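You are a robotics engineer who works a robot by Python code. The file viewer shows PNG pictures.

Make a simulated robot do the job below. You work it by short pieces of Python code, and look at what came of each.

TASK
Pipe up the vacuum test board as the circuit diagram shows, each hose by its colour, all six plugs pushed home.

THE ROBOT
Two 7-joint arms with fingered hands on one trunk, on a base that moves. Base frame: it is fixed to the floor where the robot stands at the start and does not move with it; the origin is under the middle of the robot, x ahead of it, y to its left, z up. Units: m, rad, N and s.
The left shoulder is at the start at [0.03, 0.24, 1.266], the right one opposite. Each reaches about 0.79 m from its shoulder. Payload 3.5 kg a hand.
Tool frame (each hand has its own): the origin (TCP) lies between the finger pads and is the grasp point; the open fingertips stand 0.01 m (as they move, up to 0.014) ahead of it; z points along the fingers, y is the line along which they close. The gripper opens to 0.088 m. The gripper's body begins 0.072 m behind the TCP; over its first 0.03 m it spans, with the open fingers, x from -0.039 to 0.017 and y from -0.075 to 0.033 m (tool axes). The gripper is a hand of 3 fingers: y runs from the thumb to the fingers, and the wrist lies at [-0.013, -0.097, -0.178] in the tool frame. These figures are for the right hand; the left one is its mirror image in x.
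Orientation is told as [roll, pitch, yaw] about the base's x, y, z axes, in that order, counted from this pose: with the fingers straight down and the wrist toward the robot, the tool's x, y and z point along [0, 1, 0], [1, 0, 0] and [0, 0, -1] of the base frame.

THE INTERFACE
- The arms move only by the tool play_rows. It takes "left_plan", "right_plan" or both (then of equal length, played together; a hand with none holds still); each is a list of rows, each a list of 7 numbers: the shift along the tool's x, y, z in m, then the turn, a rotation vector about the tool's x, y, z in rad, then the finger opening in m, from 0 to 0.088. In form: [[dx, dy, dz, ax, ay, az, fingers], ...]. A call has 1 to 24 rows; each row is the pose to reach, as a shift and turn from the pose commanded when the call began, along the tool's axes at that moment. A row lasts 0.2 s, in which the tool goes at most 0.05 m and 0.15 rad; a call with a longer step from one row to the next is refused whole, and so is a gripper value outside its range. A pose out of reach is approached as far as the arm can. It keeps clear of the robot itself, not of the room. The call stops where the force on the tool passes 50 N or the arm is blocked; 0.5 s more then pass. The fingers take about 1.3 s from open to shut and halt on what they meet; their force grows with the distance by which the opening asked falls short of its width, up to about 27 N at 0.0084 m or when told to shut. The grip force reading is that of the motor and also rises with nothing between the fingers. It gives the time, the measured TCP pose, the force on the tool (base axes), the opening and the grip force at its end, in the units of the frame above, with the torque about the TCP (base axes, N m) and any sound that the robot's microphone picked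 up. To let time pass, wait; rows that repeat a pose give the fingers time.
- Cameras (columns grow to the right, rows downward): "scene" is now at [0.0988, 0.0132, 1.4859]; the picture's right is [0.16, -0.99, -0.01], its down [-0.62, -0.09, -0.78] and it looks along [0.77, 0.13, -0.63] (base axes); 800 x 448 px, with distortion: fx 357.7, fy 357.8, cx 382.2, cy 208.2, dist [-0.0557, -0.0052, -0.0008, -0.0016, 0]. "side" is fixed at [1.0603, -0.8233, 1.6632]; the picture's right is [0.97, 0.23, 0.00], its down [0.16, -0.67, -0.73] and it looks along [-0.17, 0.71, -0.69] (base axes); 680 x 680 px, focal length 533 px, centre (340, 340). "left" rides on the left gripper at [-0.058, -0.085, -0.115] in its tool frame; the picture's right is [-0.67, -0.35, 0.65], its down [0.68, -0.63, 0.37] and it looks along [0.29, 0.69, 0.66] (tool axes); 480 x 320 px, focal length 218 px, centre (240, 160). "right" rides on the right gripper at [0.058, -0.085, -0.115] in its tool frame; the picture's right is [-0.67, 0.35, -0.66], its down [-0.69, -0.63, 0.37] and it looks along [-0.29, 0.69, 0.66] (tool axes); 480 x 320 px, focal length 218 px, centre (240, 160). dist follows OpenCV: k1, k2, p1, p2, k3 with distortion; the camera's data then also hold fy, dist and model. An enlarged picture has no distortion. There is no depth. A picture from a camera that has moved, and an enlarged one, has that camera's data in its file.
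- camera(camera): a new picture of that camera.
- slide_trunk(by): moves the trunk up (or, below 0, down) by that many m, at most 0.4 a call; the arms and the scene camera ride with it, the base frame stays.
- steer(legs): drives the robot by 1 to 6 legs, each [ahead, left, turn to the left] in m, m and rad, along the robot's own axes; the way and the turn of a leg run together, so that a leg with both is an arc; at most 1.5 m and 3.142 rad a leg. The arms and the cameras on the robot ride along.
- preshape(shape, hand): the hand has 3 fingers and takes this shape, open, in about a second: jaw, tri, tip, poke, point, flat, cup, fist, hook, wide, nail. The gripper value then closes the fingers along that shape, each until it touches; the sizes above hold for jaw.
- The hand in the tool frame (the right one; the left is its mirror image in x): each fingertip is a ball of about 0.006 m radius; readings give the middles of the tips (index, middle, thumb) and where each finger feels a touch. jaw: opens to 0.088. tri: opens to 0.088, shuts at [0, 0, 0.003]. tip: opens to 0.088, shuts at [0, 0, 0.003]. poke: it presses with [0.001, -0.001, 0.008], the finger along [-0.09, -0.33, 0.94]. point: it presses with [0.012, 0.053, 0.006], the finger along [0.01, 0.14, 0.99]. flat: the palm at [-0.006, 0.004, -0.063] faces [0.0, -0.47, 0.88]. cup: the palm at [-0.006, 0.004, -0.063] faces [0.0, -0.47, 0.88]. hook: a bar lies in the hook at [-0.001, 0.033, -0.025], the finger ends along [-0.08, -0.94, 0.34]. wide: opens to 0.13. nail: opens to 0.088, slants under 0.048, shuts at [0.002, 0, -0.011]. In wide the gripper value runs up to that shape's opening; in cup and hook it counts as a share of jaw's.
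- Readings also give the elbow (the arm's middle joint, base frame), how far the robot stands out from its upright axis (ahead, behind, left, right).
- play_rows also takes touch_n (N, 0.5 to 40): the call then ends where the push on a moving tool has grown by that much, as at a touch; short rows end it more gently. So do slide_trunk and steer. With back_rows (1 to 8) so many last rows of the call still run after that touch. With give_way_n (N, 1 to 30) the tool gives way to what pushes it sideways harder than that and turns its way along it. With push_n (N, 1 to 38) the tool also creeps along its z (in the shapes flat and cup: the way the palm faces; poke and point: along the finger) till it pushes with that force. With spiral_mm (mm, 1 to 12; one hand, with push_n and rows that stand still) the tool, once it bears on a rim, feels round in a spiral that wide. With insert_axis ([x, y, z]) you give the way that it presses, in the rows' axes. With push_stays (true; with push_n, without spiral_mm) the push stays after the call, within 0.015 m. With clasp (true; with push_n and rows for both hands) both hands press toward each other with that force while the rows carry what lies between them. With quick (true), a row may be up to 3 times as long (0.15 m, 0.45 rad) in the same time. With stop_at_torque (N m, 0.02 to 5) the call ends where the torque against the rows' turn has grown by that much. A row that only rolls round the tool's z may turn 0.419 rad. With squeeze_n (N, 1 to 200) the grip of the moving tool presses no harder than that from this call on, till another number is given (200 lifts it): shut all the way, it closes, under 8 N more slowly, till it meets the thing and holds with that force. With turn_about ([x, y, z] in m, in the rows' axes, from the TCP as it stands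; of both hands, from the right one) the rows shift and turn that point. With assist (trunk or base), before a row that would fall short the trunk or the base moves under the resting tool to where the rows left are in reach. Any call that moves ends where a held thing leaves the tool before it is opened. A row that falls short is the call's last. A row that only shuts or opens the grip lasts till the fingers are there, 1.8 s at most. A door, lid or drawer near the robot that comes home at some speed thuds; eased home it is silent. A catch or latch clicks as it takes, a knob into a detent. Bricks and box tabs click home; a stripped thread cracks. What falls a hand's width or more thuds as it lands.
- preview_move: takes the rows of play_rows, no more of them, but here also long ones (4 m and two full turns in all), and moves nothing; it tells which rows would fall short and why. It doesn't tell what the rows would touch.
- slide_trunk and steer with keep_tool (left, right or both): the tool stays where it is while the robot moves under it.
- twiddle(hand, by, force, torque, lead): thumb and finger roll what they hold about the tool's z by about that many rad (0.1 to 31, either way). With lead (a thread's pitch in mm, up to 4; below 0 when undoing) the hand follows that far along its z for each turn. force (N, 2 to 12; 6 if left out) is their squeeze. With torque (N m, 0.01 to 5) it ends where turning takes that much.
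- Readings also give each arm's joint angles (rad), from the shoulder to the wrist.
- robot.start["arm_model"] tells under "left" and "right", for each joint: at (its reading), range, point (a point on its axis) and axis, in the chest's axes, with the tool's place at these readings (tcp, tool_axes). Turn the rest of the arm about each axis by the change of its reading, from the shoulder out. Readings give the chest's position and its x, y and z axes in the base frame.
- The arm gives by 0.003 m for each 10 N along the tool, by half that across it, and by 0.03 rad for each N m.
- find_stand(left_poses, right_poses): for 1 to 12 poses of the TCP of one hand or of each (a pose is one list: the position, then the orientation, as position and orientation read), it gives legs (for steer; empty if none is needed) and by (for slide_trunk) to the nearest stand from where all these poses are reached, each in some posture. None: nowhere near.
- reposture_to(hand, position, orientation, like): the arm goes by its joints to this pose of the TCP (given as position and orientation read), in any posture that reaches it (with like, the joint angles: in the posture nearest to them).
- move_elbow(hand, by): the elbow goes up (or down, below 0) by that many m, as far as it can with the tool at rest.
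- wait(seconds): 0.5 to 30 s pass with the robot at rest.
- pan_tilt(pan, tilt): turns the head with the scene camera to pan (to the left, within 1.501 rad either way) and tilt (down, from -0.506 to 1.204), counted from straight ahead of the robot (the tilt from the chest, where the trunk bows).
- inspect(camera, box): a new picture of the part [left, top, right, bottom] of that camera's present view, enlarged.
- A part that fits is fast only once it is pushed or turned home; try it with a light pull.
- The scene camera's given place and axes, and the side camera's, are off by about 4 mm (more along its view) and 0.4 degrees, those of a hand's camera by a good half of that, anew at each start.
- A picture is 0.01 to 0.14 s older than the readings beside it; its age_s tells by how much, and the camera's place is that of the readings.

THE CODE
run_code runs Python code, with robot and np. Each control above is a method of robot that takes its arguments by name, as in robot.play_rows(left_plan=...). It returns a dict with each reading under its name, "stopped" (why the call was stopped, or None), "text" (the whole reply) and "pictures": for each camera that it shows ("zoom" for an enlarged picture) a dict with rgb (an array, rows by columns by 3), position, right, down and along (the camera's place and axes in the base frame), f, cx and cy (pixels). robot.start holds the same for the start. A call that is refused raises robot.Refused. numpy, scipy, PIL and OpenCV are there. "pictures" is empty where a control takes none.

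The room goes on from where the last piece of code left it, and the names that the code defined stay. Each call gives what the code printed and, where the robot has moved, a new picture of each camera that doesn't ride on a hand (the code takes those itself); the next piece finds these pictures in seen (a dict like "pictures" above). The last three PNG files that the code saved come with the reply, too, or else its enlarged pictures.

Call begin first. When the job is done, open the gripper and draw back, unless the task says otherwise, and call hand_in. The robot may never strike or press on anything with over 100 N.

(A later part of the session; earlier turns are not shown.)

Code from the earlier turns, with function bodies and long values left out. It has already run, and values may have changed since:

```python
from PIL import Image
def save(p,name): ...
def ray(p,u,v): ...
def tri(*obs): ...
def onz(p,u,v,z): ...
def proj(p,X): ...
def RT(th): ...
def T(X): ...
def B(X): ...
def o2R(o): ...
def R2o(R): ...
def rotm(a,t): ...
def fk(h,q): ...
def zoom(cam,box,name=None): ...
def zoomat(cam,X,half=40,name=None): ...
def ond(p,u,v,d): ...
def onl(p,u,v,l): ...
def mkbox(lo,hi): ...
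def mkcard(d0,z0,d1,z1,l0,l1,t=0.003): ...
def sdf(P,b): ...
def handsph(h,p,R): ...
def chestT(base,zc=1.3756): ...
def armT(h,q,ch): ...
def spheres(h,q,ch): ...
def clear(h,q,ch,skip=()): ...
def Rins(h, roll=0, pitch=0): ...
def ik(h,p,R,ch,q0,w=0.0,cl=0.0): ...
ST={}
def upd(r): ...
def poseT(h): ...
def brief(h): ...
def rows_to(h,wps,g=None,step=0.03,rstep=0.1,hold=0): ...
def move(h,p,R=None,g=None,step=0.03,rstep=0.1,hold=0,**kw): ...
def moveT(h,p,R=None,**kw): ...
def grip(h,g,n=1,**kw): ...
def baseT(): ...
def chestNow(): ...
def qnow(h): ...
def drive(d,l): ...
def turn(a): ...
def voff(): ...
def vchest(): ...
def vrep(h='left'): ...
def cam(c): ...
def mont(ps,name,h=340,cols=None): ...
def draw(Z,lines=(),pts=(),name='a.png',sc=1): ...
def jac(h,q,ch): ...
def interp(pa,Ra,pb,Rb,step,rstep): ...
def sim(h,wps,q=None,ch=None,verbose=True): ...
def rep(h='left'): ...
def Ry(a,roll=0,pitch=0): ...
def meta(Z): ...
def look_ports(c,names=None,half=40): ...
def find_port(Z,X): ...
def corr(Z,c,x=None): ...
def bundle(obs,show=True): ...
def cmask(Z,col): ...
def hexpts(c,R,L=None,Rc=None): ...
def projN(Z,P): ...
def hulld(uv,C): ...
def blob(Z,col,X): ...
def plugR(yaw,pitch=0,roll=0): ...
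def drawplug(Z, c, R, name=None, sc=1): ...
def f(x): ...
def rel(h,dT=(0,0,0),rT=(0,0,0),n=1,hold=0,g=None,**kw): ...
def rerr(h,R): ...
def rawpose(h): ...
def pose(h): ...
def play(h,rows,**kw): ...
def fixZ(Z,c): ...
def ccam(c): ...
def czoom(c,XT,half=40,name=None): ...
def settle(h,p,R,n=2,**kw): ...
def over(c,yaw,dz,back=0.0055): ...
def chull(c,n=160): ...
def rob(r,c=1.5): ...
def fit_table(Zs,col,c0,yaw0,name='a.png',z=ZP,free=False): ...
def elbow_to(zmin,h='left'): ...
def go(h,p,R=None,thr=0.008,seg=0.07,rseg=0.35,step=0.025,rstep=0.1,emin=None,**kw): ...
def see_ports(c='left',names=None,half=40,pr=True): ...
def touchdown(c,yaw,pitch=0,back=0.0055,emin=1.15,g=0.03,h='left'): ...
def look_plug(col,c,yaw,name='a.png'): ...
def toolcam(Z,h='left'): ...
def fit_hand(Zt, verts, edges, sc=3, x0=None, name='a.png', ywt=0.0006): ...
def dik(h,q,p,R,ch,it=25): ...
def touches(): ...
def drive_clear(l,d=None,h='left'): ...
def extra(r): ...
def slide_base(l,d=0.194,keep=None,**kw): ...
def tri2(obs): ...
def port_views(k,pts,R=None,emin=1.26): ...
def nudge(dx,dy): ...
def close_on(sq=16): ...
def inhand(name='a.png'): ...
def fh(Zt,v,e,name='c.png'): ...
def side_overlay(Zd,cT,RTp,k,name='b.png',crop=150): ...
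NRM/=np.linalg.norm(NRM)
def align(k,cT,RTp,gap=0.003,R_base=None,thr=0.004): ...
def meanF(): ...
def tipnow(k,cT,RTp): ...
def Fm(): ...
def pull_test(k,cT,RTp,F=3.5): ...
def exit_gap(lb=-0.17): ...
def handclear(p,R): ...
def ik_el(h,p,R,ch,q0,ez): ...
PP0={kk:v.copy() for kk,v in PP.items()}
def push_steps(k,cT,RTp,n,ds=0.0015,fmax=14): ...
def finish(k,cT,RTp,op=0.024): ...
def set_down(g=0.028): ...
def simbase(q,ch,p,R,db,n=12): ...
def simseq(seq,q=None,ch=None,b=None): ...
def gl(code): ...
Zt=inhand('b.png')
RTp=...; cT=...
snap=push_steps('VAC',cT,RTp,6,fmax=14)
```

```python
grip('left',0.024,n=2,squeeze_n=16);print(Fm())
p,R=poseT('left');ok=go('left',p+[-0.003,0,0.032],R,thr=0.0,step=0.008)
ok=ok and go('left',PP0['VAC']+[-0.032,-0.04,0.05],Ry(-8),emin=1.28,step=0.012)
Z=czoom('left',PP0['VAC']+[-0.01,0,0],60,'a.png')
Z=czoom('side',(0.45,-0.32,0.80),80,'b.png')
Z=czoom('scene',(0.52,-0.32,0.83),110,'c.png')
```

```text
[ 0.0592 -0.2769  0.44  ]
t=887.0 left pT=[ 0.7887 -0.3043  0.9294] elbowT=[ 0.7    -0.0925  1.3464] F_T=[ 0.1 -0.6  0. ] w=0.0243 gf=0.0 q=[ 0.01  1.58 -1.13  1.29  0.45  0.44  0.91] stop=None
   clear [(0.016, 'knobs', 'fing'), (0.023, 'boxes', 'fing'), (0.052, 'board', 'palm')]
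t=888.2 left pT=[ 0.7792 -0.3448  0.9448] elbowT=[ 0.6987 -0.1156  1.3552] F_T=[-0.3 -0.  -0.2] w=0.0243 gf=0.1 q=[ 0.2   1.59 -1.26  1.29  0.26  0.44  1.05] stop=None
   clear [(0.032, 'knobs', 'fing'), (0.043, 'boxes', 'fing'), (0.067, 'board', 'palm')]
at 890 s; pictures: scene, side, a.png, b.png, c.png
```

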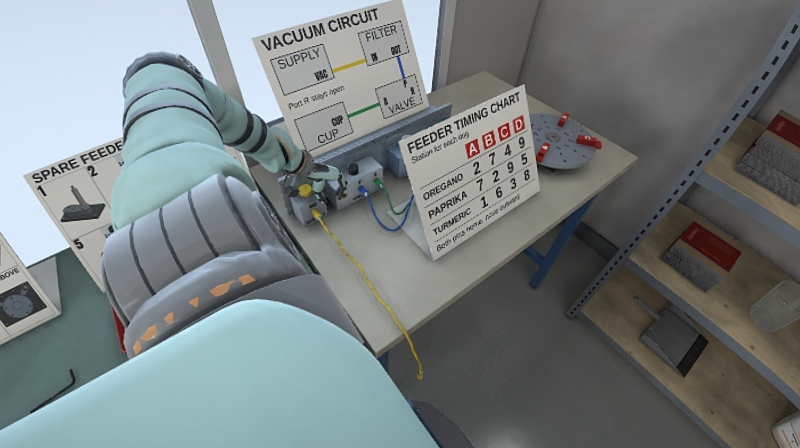

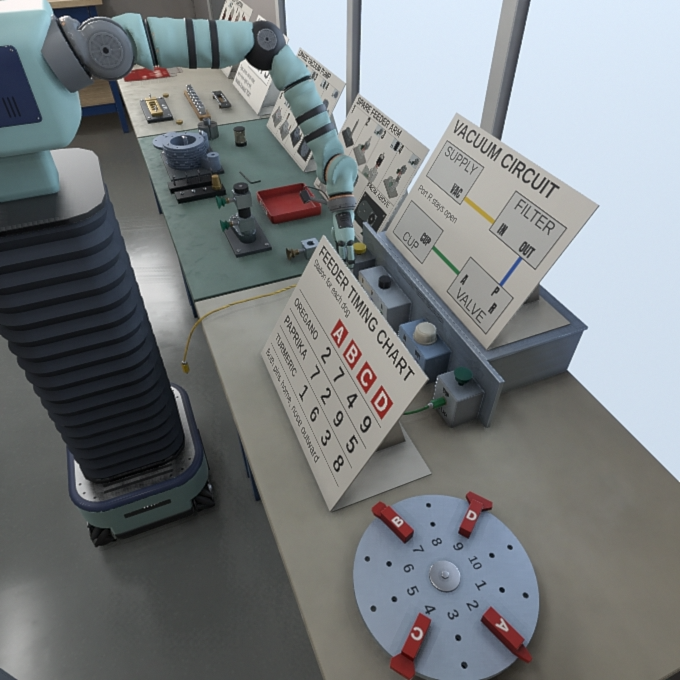

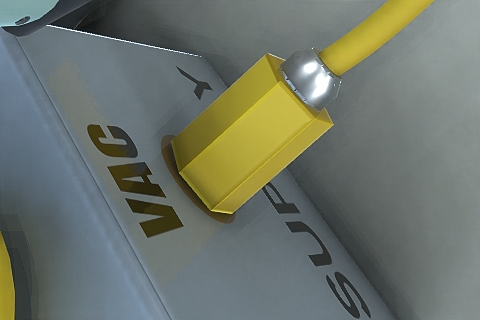

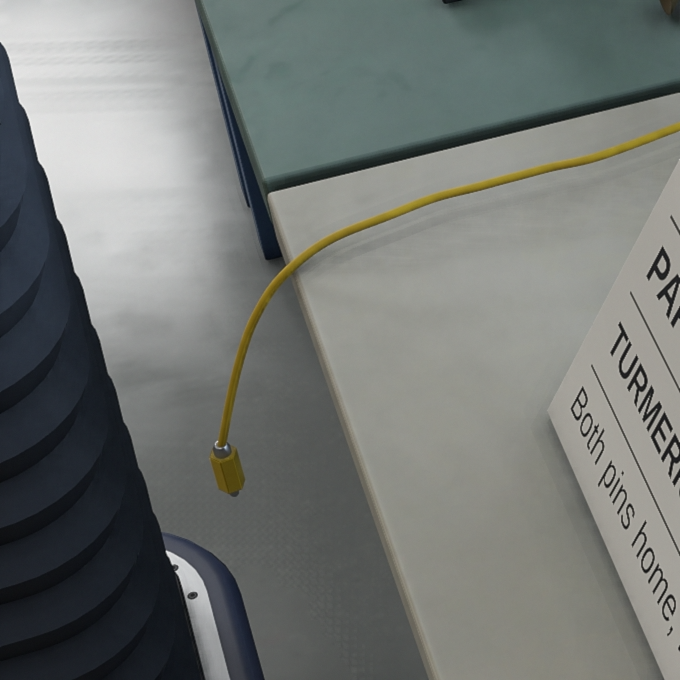

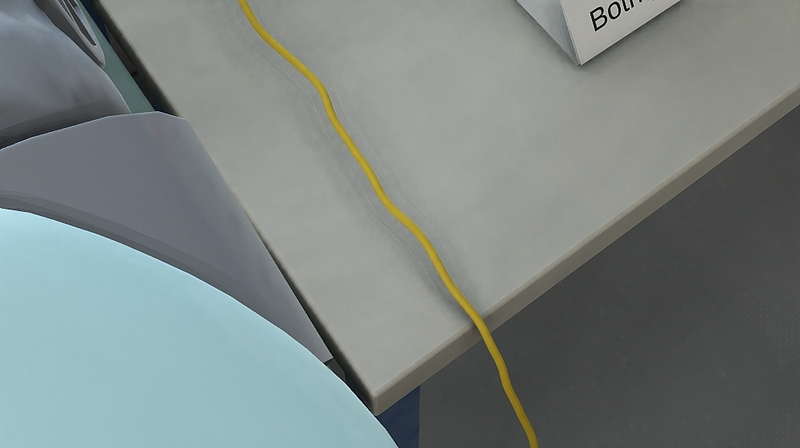

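```python
Zs=czoom('side',(0.47,-0.31,0.82),80);Zc=czoom('scene',(0.46,-0.31,0.80),110)
def ymask(Z):
    import cv2
    h=cv2.cvtColor(np.asarray(Z['rgb']).astype(np.uint8),cv2.COLOR_RGB2HSV)
    return (h[...,0]>18)&(h[...,0]<36)&(h[...,1]>130)&(h[...,2]>60)
from scipy import ndimage as ndi
def sdist(Z):
    m=ymask(Z);return ndi.distance_transform_edt(~m)-ndi.distance_transform_edt(m)
Ds,Dc=sdist(Zs),sdist(Zc)
def samp(Z,D,XT):
    uv=projN(Z,np.array([B(x) for x in XT]));return ndi.map_coordinates(D,[uv[:,1],uv[:,0]],order=1,mode='nearest')
for d_ in [0.62,0.58,0.55,0.52,0.50,0.48,0.46,0.44,0.42,0.40,0.39,0.38]:
    G=np.array([[d_,l_,z_] for l_ in np.arange(-0.35,-0.27,0.001) for z_ in np.arange(0.74,0.89,0.001)])
    s=samp(Zs,Ds,G)+samp(Zc,Dc,G);i=s.argmin();print(G[i],s[i].round(1))
Image.fromarray(Zs['rgb']).save('a.png');Image.fromarray(Zc['rgb']).save('b.png')
```

```text
[ 0.62  -0.326  0.89 ] -7.3
[ 0.58  -0.308  0.875] -6.8
[ 0.55  -0.307  0.873] -7.0
[ 0.52  -0.305  0.871] -6.4
[ 0.5   -0.308  0.87 ] -7.1
[ 0.48  -0.308  0.867] -7.0
[ 0.46  -0.307  0.861] -7.3
[ 0.44  -0.31   0.852] -8.2
[ 0.42  -0.311  0.832] -8.1
[ 0.4   -0.312  0.795] -7.6
[ 0.39  -0.315  0.772] -7.3
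[ 0.38  -0.314  0.744] -6.4
at 891 s; pictures: a.png, b.png
```

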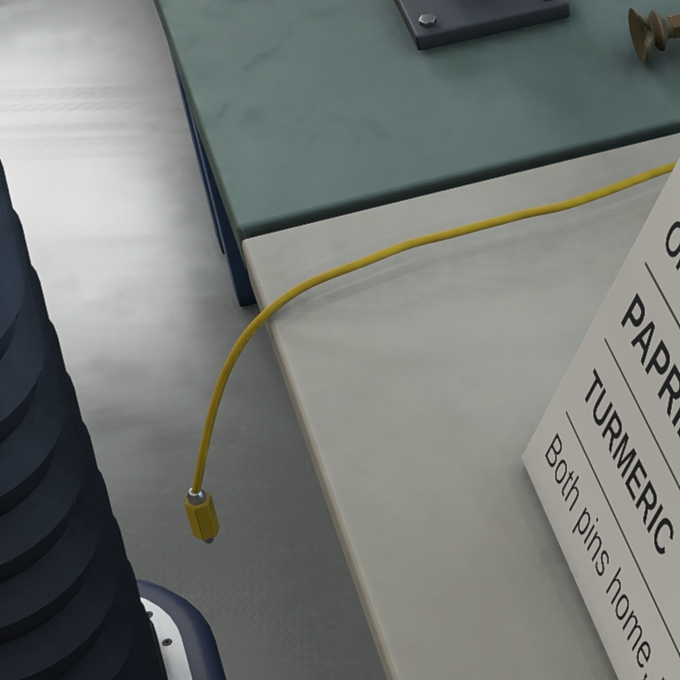

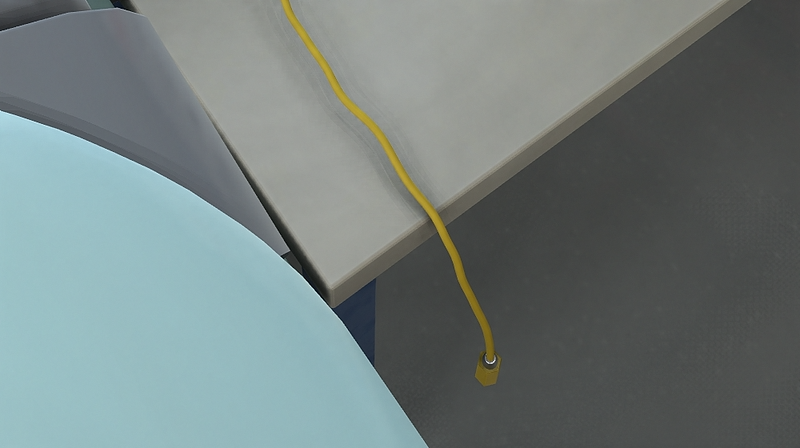

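```python
print('pinch + lay')
seq=[('a',(0.72,-0.32,0.99),Ry(0)),('k',(0.02,-0.02)),('b',(-0.12,-0.02)),('a',(0.485,-0.307,0.93),Ry(0)),('a',(0.485,-0.307,0.87),Ry(0)),('a',(0.53,-0.30,0.98),Ry(10)),('a',(0.60,-0.29,1.06),Ry(50)),('a',(0.60,-0.27,1.06),Ry(95)),('a',(0.585,-0.22,0.95),Ry(90)),('a',(0.57,-0.19,0.875),Ry(80))]
simseq(seq)
for yw in(-70,-90,-110,-130):
    print('pick',yw,[ (x,handclear(np.array([*x,0.861]),Ry(yw))[0]) for x in [(0.52,-0.38),(0.58,-0.38),(0.50,-0.43)]])
for bb in [(0.0,-0.1),(0.1,-0.2),(0.1,-0.05)]:
    print(bb)
    seq=[('a',(0.72,-0.32,0.99),Ry(0)),('k',bb),('a',(0.62,-0.33,0.96),Ry(-30)),('a',(0.56,-0.36,0.93),Ry(-70)),('a',(0.53,-0.37,0.87),Ry(-100)),('a',(0.53,-0.37,0.87),Ry(-125))]
    simseq(seq)
```

```text
pinch + lay
a base [ 0.16 -0.07] tcp [ 0.72 -0.32  0.99] q [-0.59  1.71 -0.37  1.74  1.07  0.03  0.51] elbz 1.4 (0.044, 'knobs', 'fing') 0.0001
k base [ 0.02 -0.02] tcp [ 0.72 -0.32  0.99] q [ 0.41  1.57 -1.42  0.97  0.03  0.65  1.35] elbz 1.35 (0.102, 'knobs', 'fing') 0.0
b base [-0.12 -0.02] tcp [ 0.58 -0.32  0.99] q [ 0.41  1.57 -1.42  0.97  0.03  0.65  1.35] elbz 1.35 (0.106, 'chart', 'fing') 0
a base [-0.12 -0.02] tcp [ 0.485 -0.307  0.93 ] q [ 0.12  1.55 -1.12  1.36  0.39  0.22  1.11] elbz 1.34 (0.099, 'table', 'fing') 0.0
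a base [-0.12 -0.02] tcp [ 0.485 -0.307  0.87 ] q [ 0.15  1.35 -1.15  1.13  0.33  0.28  1.06] elbz 1.28 (0.039, 'table', 'fing') 0.0
a base [-0.12 -0.02] tcp [ 0.53 -0.3   0.98] q [ 0.15  1.69 -1.17  1.39  0.45  0.21  1.26] elbz 1.38 (0.053, 'table', 'fing') 0.0
a base [-0.12 -0.02] tcp [ 0.6  -0.29  1.06] q [ 0.46  1.88 -1.41  1.49  1.13 -0.28  1.45] elbz 1.44 (0.13, 'feeder', 'wrist') 0.0002
a base [-0.12 -0.02] tcp [ 0.6  -0.27  1.06] q [ 0.54  1.82 -1.35  1.53  1.37 -1.02  2.25] elbz 1.43 (0.161, 'chart', 'fing') 0.0
a base [-0.12 -0.02] tcp [ 0.585 -0.22   0.95 ] q [ 0.35  1.65 -1.43  1.48  0.96 -0.78  2.51] elbz 1.37 (0.097, 'feeder', 'flange') 0.0
a base [-0.12 -0.02] tcp [ 0.57  -0.19   0.875] q [ 0.19  1.48 -1.42  1.36  0.53 -0.65  2.69] elbz 1.32 (0.044, 'table', 'fing') 0.0
pick -70 [((0.52, -0.38), (0.053, 'chart', 'wrist')), ((0.58, -0.38), (0.053, 'chart', 'wrist')), ((0.5, -0.43), (0.013, 'chart', 'wrist'))]
pick -90 [((0.52, -0.38), (0.02, 'chart', 'wrist')), ((0.58, -0.38), (0.021, 'chart', 'wrist')), ((0.5, -0.43), (-0.013, 'chart', 'wrist'))]
pick -110 [((0.52, -0.38), (-0.006, 'chart', 'wrist')), ((0.58, -0.38), (-0.013, 'chart', 'wrist')), ((0.5, -0.43), (-0.012, 'chart', 'wrist'))]
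pick -130 [((0.52, -0.38), (-0.008, 'chart', 'wrist')), ((0.58, -0.38), (-0.042, 'chart', 'wrist')), ((0.5, -0.43), (-0.005, 'prop', 'wrist'))]
(0.0, -0.1)
a base [ 0.16 -0.07] tcp [ 0.72 -0.32  0.99] q [-0.59  1.71 -0.37  1.74  1.07  0.03  0.51] elbz 1.4 (0.044, 'knobs', 'fing') 0.0001
k base [ 0.  -0.1] tcp [ 0.72 -0.32  0.99] q [ 0.02  1.63 -1.15  0.99  0.14  0.75  1.13] elbz 1.36 (0.102, 'knobs', 'fing') 0.0002
a base [ 0.  -0.1] tcp [ 0.62 -0.33  0.96] q [ 0.05  1.62 -1.13  1.21 -0.07  0.82  0.82] elbz 1.36 (0.097, 'chart', 'fing') 0.0
a base [ 0.  -0.1] tcp [ 0.56 -0.36  0.93] q [ 0.35  1.42 -1.26  1.03 -0.67  1.21  0.55] elbz 1.31 (0.073, 'chart', 'wrist') 0.0002
a base [ 0.  -0.1] tcp [ 0.53 -0.37  0.87] q [ 0.53  1.11 -1.42  0.65 -1.02  1.52  0.1 ] elbz 1.24 (0.013, 'chart', 'wrist') 0.0
a base [ 0.  -0.1] tcp [ 0.53 -0.37  0.87] q [ 0.64  1.02 -1.56  0.57 -1.23  1.68 -0.23] elbz 1.24 (-0.009, 'chart', 'wrist') 0.0002
(0.1, -0.2)
a base [ 0.16 -0.07] tcp [ 0.72 -0.32  0.99] q [-0.59  1.71 -0.37  1.74  1.07  0.03  0.51] elbz 1.4 (0.044, 'knobs', 'fing') 0.0001
k base [ 0.1 -0.2] tcp [ 0.72 -0.32  0.99] q [-1.08  1.83 -0.36  1.61  0.99  0.65  0.31] elbz 1.44 (0.102, 'knobs', 'fing') 0.0
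a base [ 0.1 -0.2] tcp [ 0.62 -0.33  0.96] q [-0.83  1.74 -0.47  1.76  0.51  0.53  0.28] elbz 1.41 (0.097, 'chart', 'fing') 0.0
a base [ 0.1 -0.2] tcp [ 0.56 -0.36  0.93] q [-0.17  1.63 -0.94  1.7  -0.51  0.67  0.66] elbz 1.36 (0.073, 'chart', 'wrist') 0.0
a base [ 0.1 -0.2] tcp [ 0.53 -0.37  0.87] q [ 0.15  1.39 -1.17  1.51 -1.06  0.93  0.59] elbz 1.29 (0.013, 'chart', 'wrist') 0.0
a base [ 0.1 -0.2] tcp [ 0.53 -0.37  0.87] q [ 0.32  1.35 -1.3   1.49 -1.35  1.14  0.4 ] elbz 1.29 (-0.009, 'chart', 'wrist') 0.0002
(0.1, -0.05)
a base [ 0.16 -0.07] tcp [ 0.72 -0.32  0.99] q [-0.59  1.71 -0.37  1.74  1.07  0.03  0.51] elbz 1.4 (0.044, 'knobs', 'fing') 0.0001
k base [ 0.1  -0.05] tcp [ 0.72 -0.32  0.99] q [ 0.09  1.75 -1.13  1.5   0.47  0.29  1.07] elbz 1.4 (0.102, 'knobs', 'fing') 0.0
a base [ 0.1  -0.05] tcp [ 0.62 -0.33  0.96] q [ 0.26  1.67 -1.26  1.6   0.04  0.39  1.  ] elbz 1.38 (0.097, 'chart', 'fing') 0.0002
a base [ 0.1  -0.05] tcp [ 0.56 -0.36  0.93] q [ 0.59  1.44 -1.47  1.37 -0.6   0.84  0.87] elbz 1.33 (0.073, 'chart', 'wrist') 0.0
a base [ 0.1  -0.05] tcp [ 0.53 -0.37  0.87] q [ 0.69  1.12 -1.58  1.01 -0.89  1.19  0.47] elbz 1.27 (0.013, 'chart', 'wrist') 0.0002
a base [ 0.1  -0.05] tcp [ 0.53 -0.37  0.87] q [ 0.8   1.02 -1.7   0.89 -1.1   1.42  0.15] elbz 1.26 (-0.009, 'chart', 'wrist') 0.0002
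at 891 s; pictures: none, as the robot has not moved
```

```python
ok=go('left',(0.72,-0.32,0.99),Ry(0))
r=slide_base(-0.04,d=0.05,keep='left');r=slide_base(-0.05,d=-0.10)
grip('left',0.03)
ok=go('left',(0.467,-0.307,0.92),Ry(0))
Z1=czoom('left',(0.467,-0.307,0.863),70,'a.png')
ok=go('left',(0.467,-0.307,0.885),Ry(0))
Z2=czoom('left',(0.467,-0.307,0.863),70,'b.png')
Zs=czoom('side',(0.467,-0.307,0.87),30,'c.png')
D1,D2,Ds=sdist(Z1),sdist(Z2),sdist(Zs)
for d_ in [0.48,0.47,0.46,0.45]:
    G=np.array([[d_,l_,z_] for l_ in np.arange(-0.32,-0.295,0.0003) for z_ in np.arange(0.85,0.88,0.0003)])
    s=samp(Z1,D1,G)+samp(Z2,D2,G);i=s.argmin();print(G[i],s[i].round(1))
```

```text
t=893.1 left pT=[ 0.7201 -0.3206  0.9906] elbowT=[ 0.701  -0.0562  1.401 ] F_T=[-0.1  0.3 -0.6] w=0.0243 gf=0.1 q=[-0.59  1.71 -0.37  1.74  1.02  0.03  0.56] stop=None
   clear [(0.103, 'knobs', 'fing'), (0.114, 'boxes', 'fing'), (0.126, 'chart', 'palm2')]
base [ 0.0505 -0.0417 -1.5719] None
base [-0.1044 -0.0474 -1.5659] None
t=901.8 left pT=[ 0.4672 -0.3073  0.9199] elbowT=[ 0.4403 -0.0478  1.335 ] F_T=[0.2 0.1 0.1] w=0.0296 gf=0.1 q=[-0.23  1.52 -0.74  1.55  0.58  0.04  0.89] stop=None
   clear [(0.09, 'table', 'fing'), (0.111, 'feeder', 'wrist'), (0.155, 'chart', 'fing')]
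t=903.0 left pT=[ 0.4666 -0.307   0.8844] elbowT=[ 0.4346 -0.0515  1.2987] F_T=[-0.2 -0.2 -0.2] w=0.0296 gf=0.1 q=[-0.16  1.4  -0.8   1.42  0.52  0.09  0.84] stop=None
   clear [(0.055, 'table', 'fing'), (0.094, 'feeder', 'wrist'), (0.145, 'chart', 'fing')]
[ 0.48   -0.3137  0.856 ] -16.1
[ 0.47   -0.3074  0.865 ] -20.3
[ 0.46   -0.3068  0.8629] -20.9
[ 0.45   -0.3074  0.8602] -20.3
at 904 s; pictures: scene, side, a.png, b.png, c.png
```

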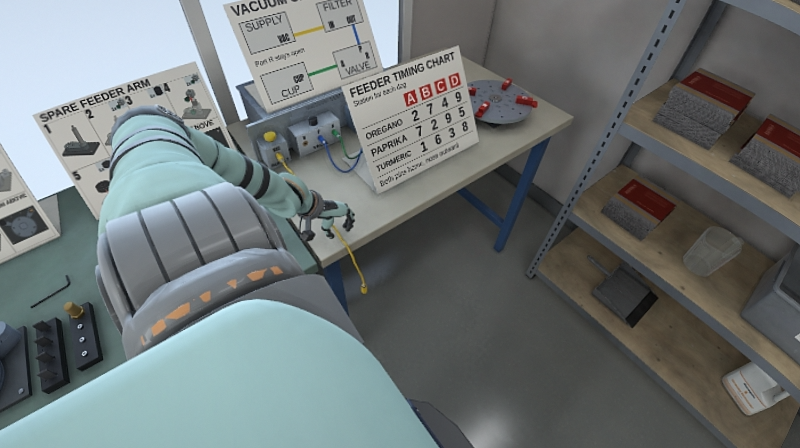

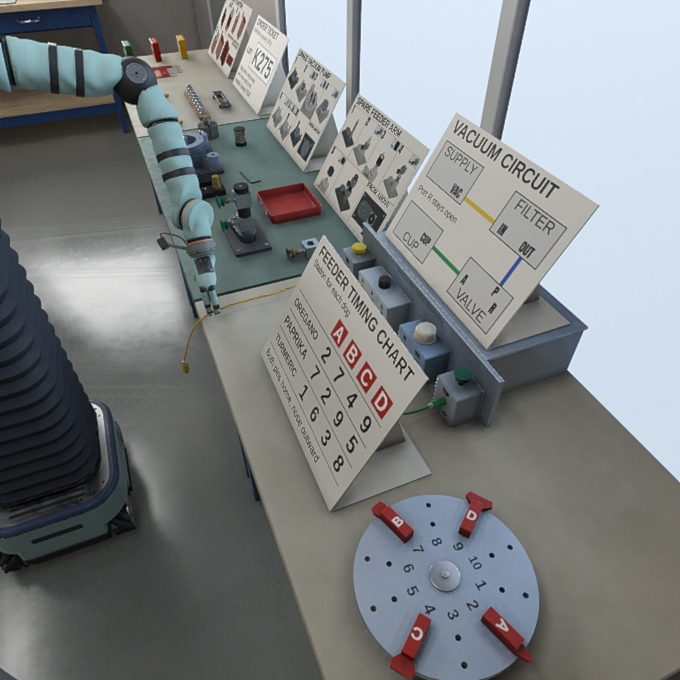

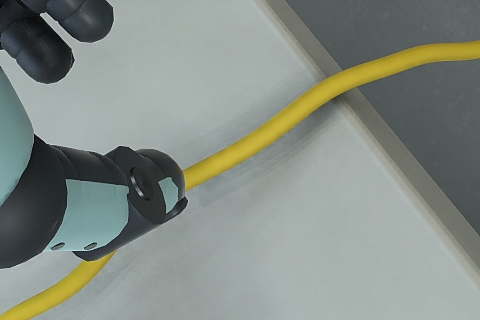

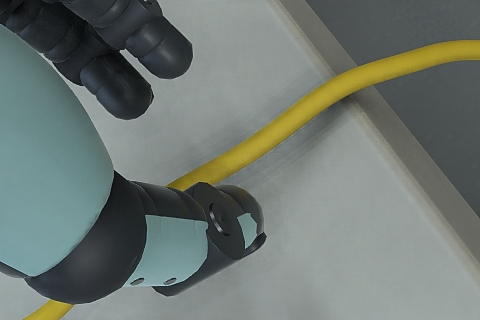

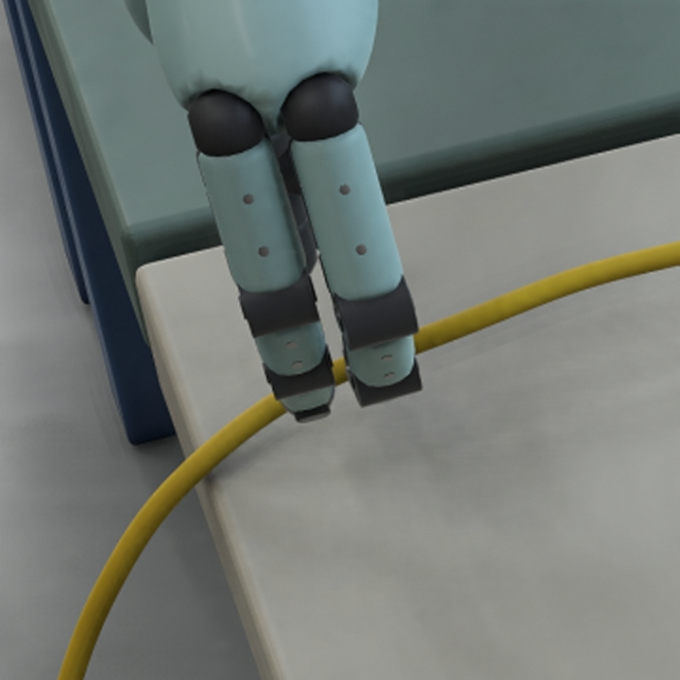

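```python
Rp=rotm(np.array([0,1.,0]),np.radians(-9))@Ry(0);print(Rp.round(2))
grip('left',0.022)
moveT('left',(0.467,-0.307,0.875),Rp);r=moveT('left',(0.467,-0.307,0.8645),Rp,step=0.002,touch_n=2);rep()
grip('left',0.0,n=4,squeeze_n=10);touches();print(ST['left_gripper_width'],ST['left_grip_force'])
Zt=inhand('b.png');Zs=czoom('side',(0.467,-0.307,0.87),30,'c.png')
```

```text
[[ 0.99  0.    0.16]
 [ 0.   -1.    0.  ]
 [ 0.16  0.   -0.99]]
t=910.1 left pT=[ 0.4675 -0.3073  0.8646] elbowT=[ 0.4191 -0.0248  1.258 ] F_T=[-0.6 -0.   0.5] w=0.0204 gf=0.1 q=[-0.29  1.24 -0.54  1.45  0.44 -0.17  0.77] stop=None
   clear [(0.035, 'table', 'fing'), (0.107, 'feeder', 'fore6'), (0.141, 'chart', 'fing')]
   tips [[-0.0076, 0.0034, 0.0038], [0.0118, 0.0019, 0.0045], [0.0001, -0.0074, 0.0055]] touch [[-0.0057, 0.007, 0.0033], [0.0102, 0.0068, 0.0028], [0.0007, -0.0063, 0.0022]]
0.0 9.9
at 913 s; pictures: scene, side, b.png, c.png
```

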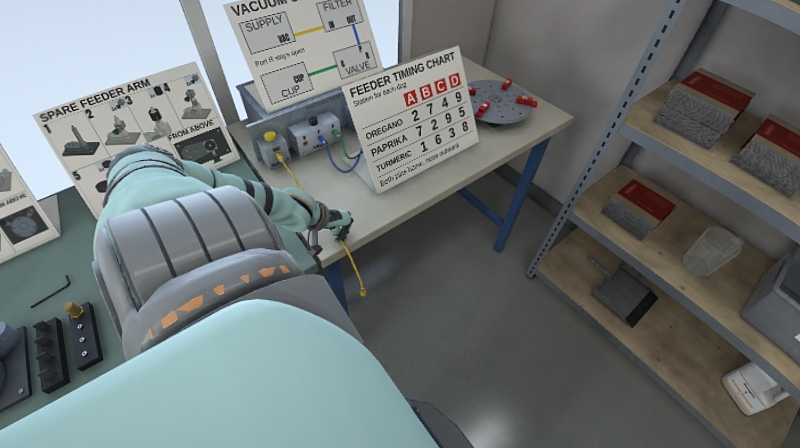

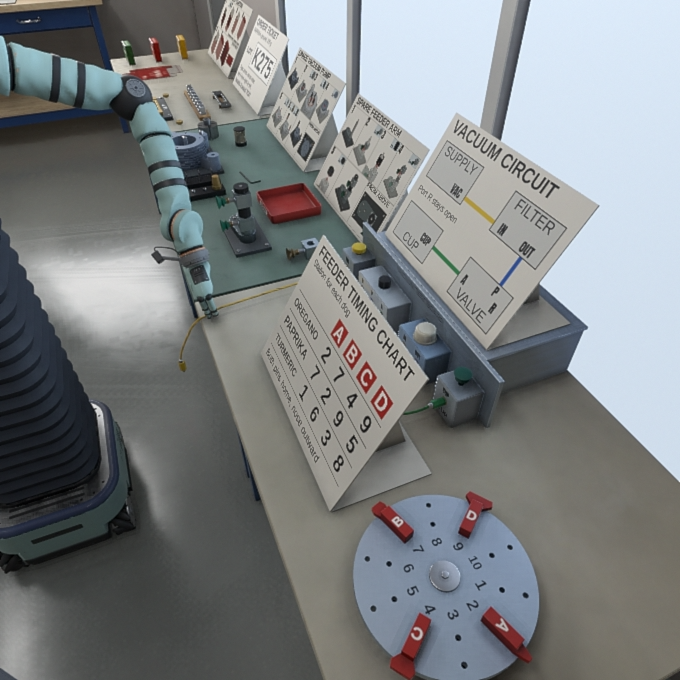

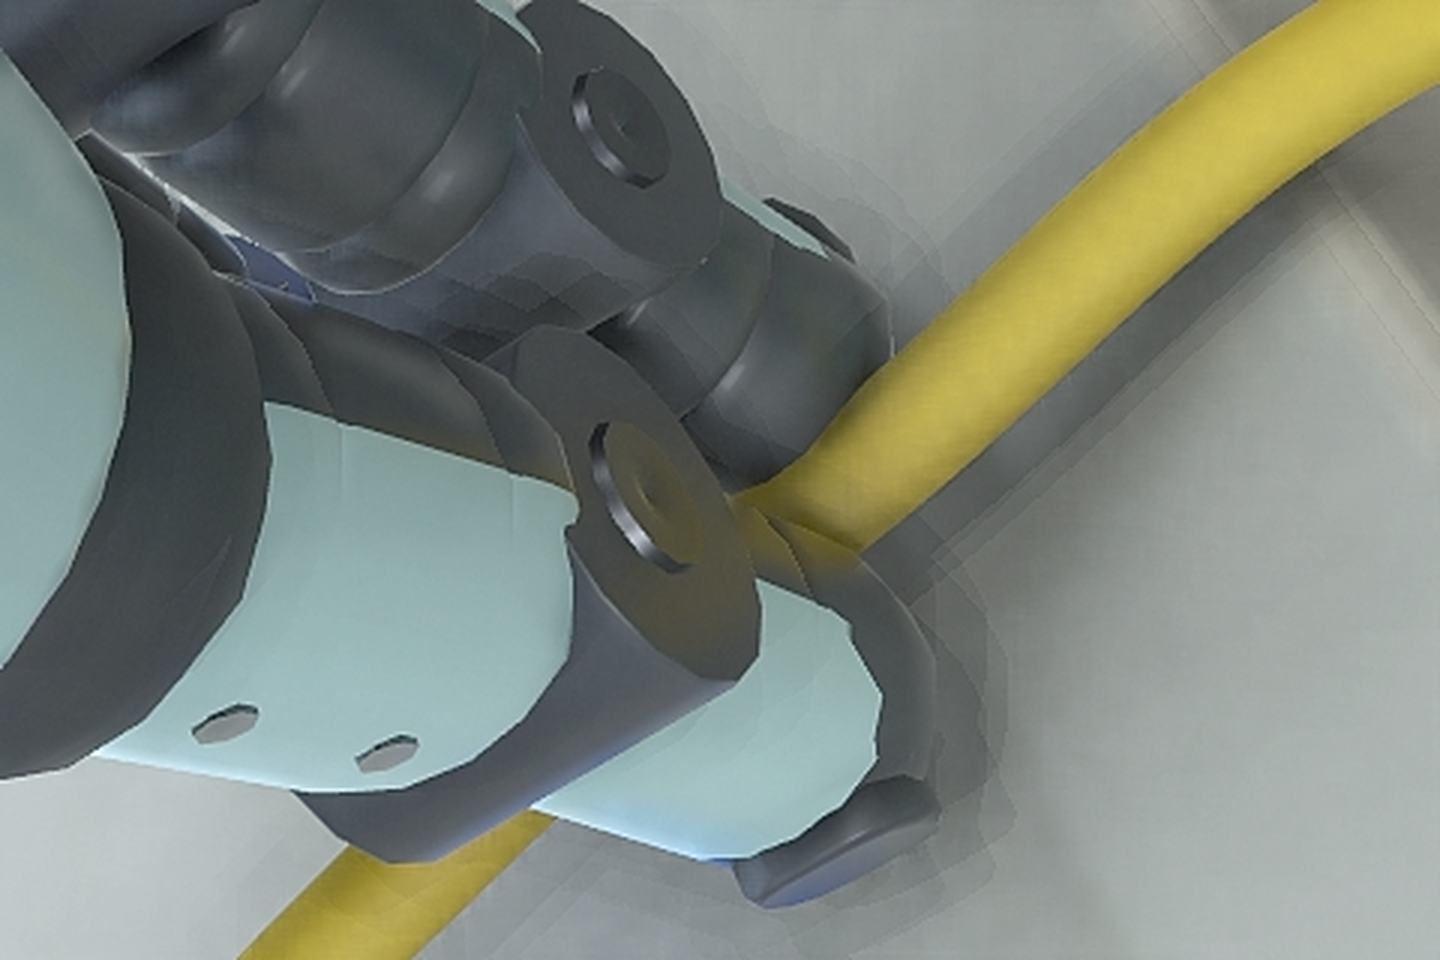

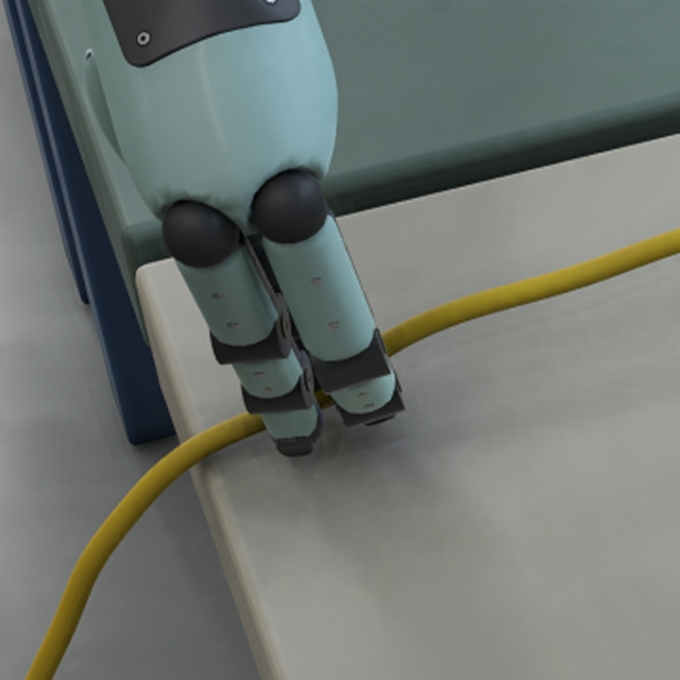

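```python
ok=go('left',(0.487,-0.307,0.90),Rp,touch_n=3) and go('left',(0.507,-0.307,0.97),Ry(0),step=0.012) and go('left',(0.545,-0.307,1.045),Ry(0),step=0.012)
touches()
Zs=czoom('side',(0.53,-0.32,0.95),110,'c.png')
```

```text
t=915.7 left pT=[ 0.4867 -0.3068  0.9003] elbowT=[ 0.4315 -0.0255  1.2952] F_T=[ 0.1 -0.5 -0.2] w=0.0 gf=10.3 q=[-0.34  1.35 -0.51  1.51  0.49 -0.14  0.8 ] stop=None
   clear [(0.071, 'table', 'fing'), (0.106, 'feeder', 'wrist'), (0.143, 'chart', 'fing')]
t=918.2 left pT=[ 0.5071 -0.307   0.97  ] elbowT=[ 0.4432 -0.0663  1.3873] F_T=[ 0.2  0.2 -0.2] w=0.0 gf=9.8 q=[-0.13  1.7  -0.9   1.53  0.55  0.22  0.97] stop=None
   clear [(0.124, 'feeder', 'wrist'), (0.14, 'table', 'fing'), (0.149, 'chart', 'fing')]
t=920.7 left pT=[ 0.545  -0.3074  1.0449] elbowT=[ 0.4371 -0.0746  1.4447] F_T=[-0.4  0.5 -0.8] w=0.0 gf=10.0 q=[-0.08  1.9  -0.99  1.52  0.38  0.42  1.17] stop=None
   clear [(0.152, 'chart', 'fing'), (0.178, 'feeder', 'wrist'), (0.203, 'prop', 'fing')]
   tips [[-0.0082, 0.0033, 0.0041], [0.0084, 0.0003, 0.0061], [-0.0008, -0.0081, 0.004]] touch [[-0.0057, 0.007, 0.0033], [0.0102, 0.0068, 0.0028], [0.0007, -0.0063, 0.0022]]
at 921 s; pictures: scene, side, c.png
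```

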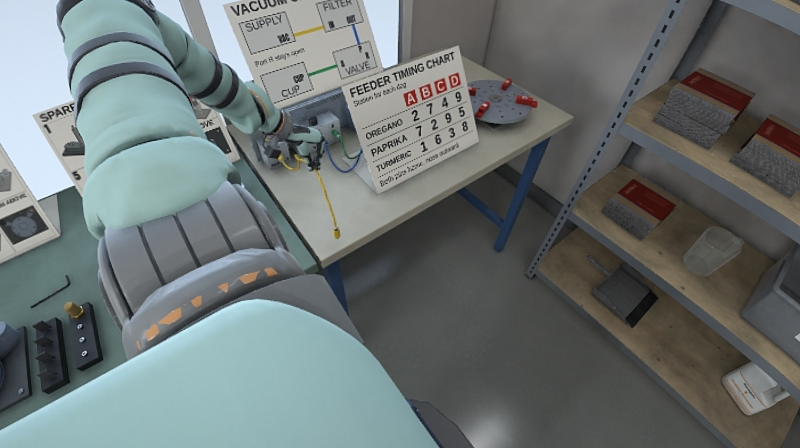

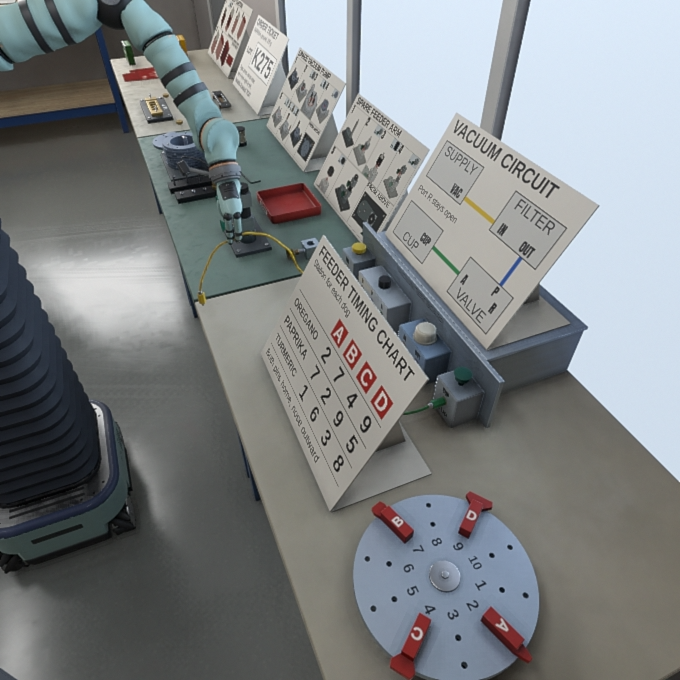

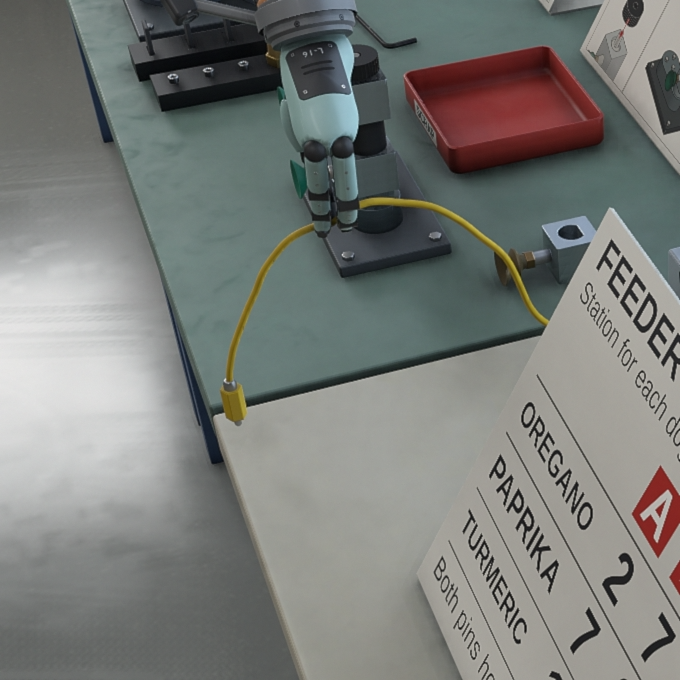

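```python
def tri2(us,uc):
    a=corr(seen['side'],'side');b=corr(seen['scene'],'scene');return a,b
Zc=czoom('scene',(0.45,-0.31,0.9),40)
def plugpos(guess,half=45):
    Zs=czoom('side',guess,half);Zc=czoom('scene',guess,half);o=[]
    for Z in (Zs,Zc):
        D=-sdist(Z);D=ndi.gaussian_filter(D,2);v,u=np.unravel_index(D.argmax(),D.shape);o.append((Z,(u,v)))
    A=np.zeros((3,3));b=np.zeros(3)
    for Z,uv in o:
        p_,r_=ray(Z,*uv);M=np.eye(3)-np.outer(r_,r_);A+=M;b+=M@p_
    X=np.linalg.solve(A,b);print('plug at',T(X).round(3),[np.linalg.norm(np.cross(X-ray(Z,*uv)[0],ray(Z,*uv)[1])).round(4) for Z,uv in o]);return T(X)
plugpos((0.45,-0.31,0.9),30)
ok=go('left',(0.57,-0.315,1.05),Ry(35),step=0.012,rstep=0.06) and go('left',(0.565,-0.335,1.045),Ry(72),step=0.012,rstep=0.06)
upd(robot.wait(seconds=1));touches()
plugpos((0.53,-0.42,0.9),30)
Zs=czoom('side',(0.55,-0.38,0.95),110,'c.png');Zc=czoom('scene',(0.58,-0.36,0.92),90,'b.png')
```

```text
plug at [ 0.455 -0.293  0.896] [np.float64(0.0003), np.float64(0.0003)]
!! not moving: predicted (0.123, 'chart', 'fing') 0.0265 at [ 0.57  -0.315  1.05 ]
t=922.9 left pT=[ 0.5578 -0.3112  1.047 ] elbowT=[ 0.4309 -0.0734  1.455 ] F_T=[ 0.2 -0.2 -0.3] w=0.0 gf=10.4 q=[-0.08  1.93 -0.98  1.6   0.9   0.15  1.06] stop=None
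   clear [(0.142, 'chart', 'fing'), (0.183, 'feeder', 'wrist'), (0.2, 'prop', 'fing')]
   tips [[-0.0082, 0.0033, 0.0041], [0.0084, 0.0003, 0.0061], [-0.0008, -0.0081, 0.004]] touch [[-0.0057, 0.007, 0.0033], [0.0102, 0.0068, 0.0028], [0.0007, -0.0063, 0.0022]]
plug at [ 0.52  -0.341  0.972] [np.float64(0.0371), np.float64(0.0371)]
at 925 s; pictures: scene, side, c.png, b.png
```

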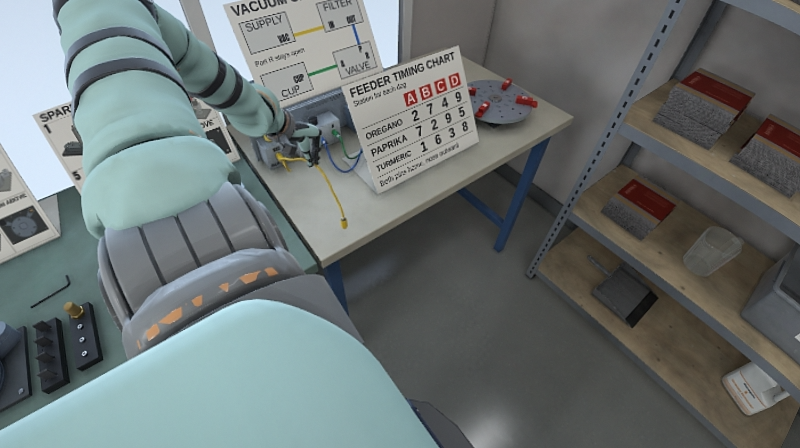

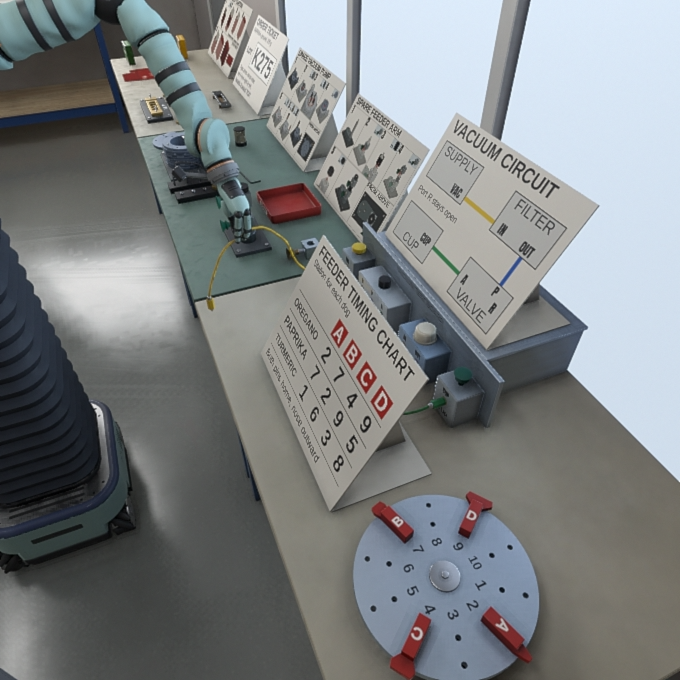

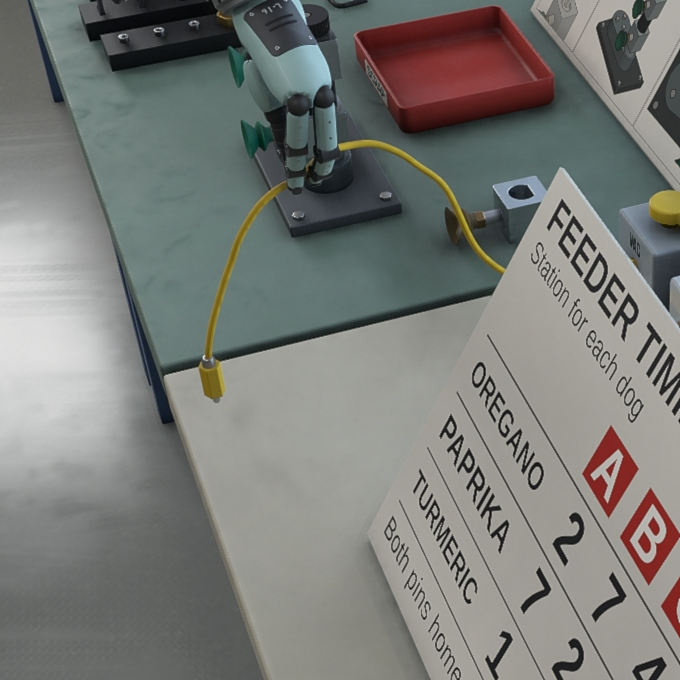

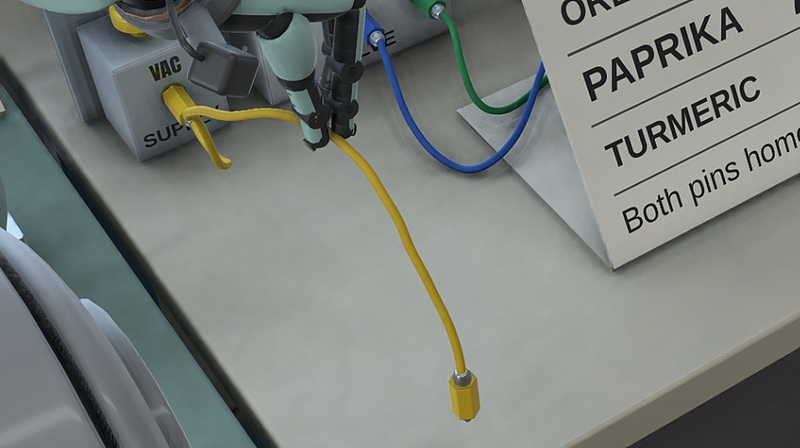

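```python
upd(robot.move_elbow(hand='left',by=-0.12));rep()
pathA=[((0.57,-0.315,1.05),Ry(35)),((0.565,-0.335,1.045),Ry(72))]
q_,w_,e_=sim('left',pathA+[((0.56,-0.33,1.01),Ry(75)),((0.565,-0.28,0.93),Ry(68)),((0.57,-0.24,0.868),Ry(58))]);print(w_,e_)
if e_<0.004:
    ok=go('left',*pathA[0],step=0.012,rstep=0.06) and go('left',*pathA[1],step=0.012,rstep=0.06)
    upd(robot.wait(seconds=1));touches()
    plugpos((0.53,-0.41,0.9),35)
    Zs=czoom('side',(0.55,-0.38,0.95),110,'c.png');Zc=czoom('scene',(0.58,-0.36,0.92),90,'b.png')
```

```text
t=927.1 left pT=[ 0.5578 -0.3112  1.047 ] elbowT=[ 0.4309 -0.0734  1.455 ] F_T=[ 0.3 -0.3 -0.5] w=0.0 gf=10.1 q=[-0.09  1.93 -0.97  1.6   0.89  0.15  1.06] stop=None
   clear [(0.142, 'chart', 'fing'), (0.183, 'feeder', 'wrist'), (0.201, 'prop', 'fing')]
   sim [ 0.57  -0.315  1.05 ] q [ 1.53  1.9  -2.56  1.6   2.85  0.13 -0.76] elb [ 0.432 -0.085  1.454] (0.123, 'chart', 'fing') 0.0264
   sim [ 0.565 -0.335  1.045] q [ 1.67  1.78 -2.56  1.82  2.85  0.87 -1.07] elb [ 0.426 -0.125  1.46 ] (0.105, 'chart', 'fing') 0.2409
   sim [ 0.56 -0.33  1.01] q [ 1.56  1.64 -2.56  1.77  2.85  0.81 -0.79] elb [ 0.42  -0.162  1.45 ] (0.113, 'chart', 'fing') 0.2366
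   sim [ 0.565 -0.28   0.93 ] q [ 1.17  1.44 -2.56  1.54  2.85  0.59 -0.19] elb [ 0.417 -0.195  1.387] (0.093, 'chart', 'fing') 0.2136
   sim [ 0.57  -0.24   0.868] q [ 0.8   1.35 -2.42  1.34  2.61  0.61  0.08] elb [ 0.419 -0.177  1.323] (0.037, 'table', 'fing') 0.0398
(0.037, 'table', 'fing') 0.2409487204435811
at 927 s; pictures: scene, side
```

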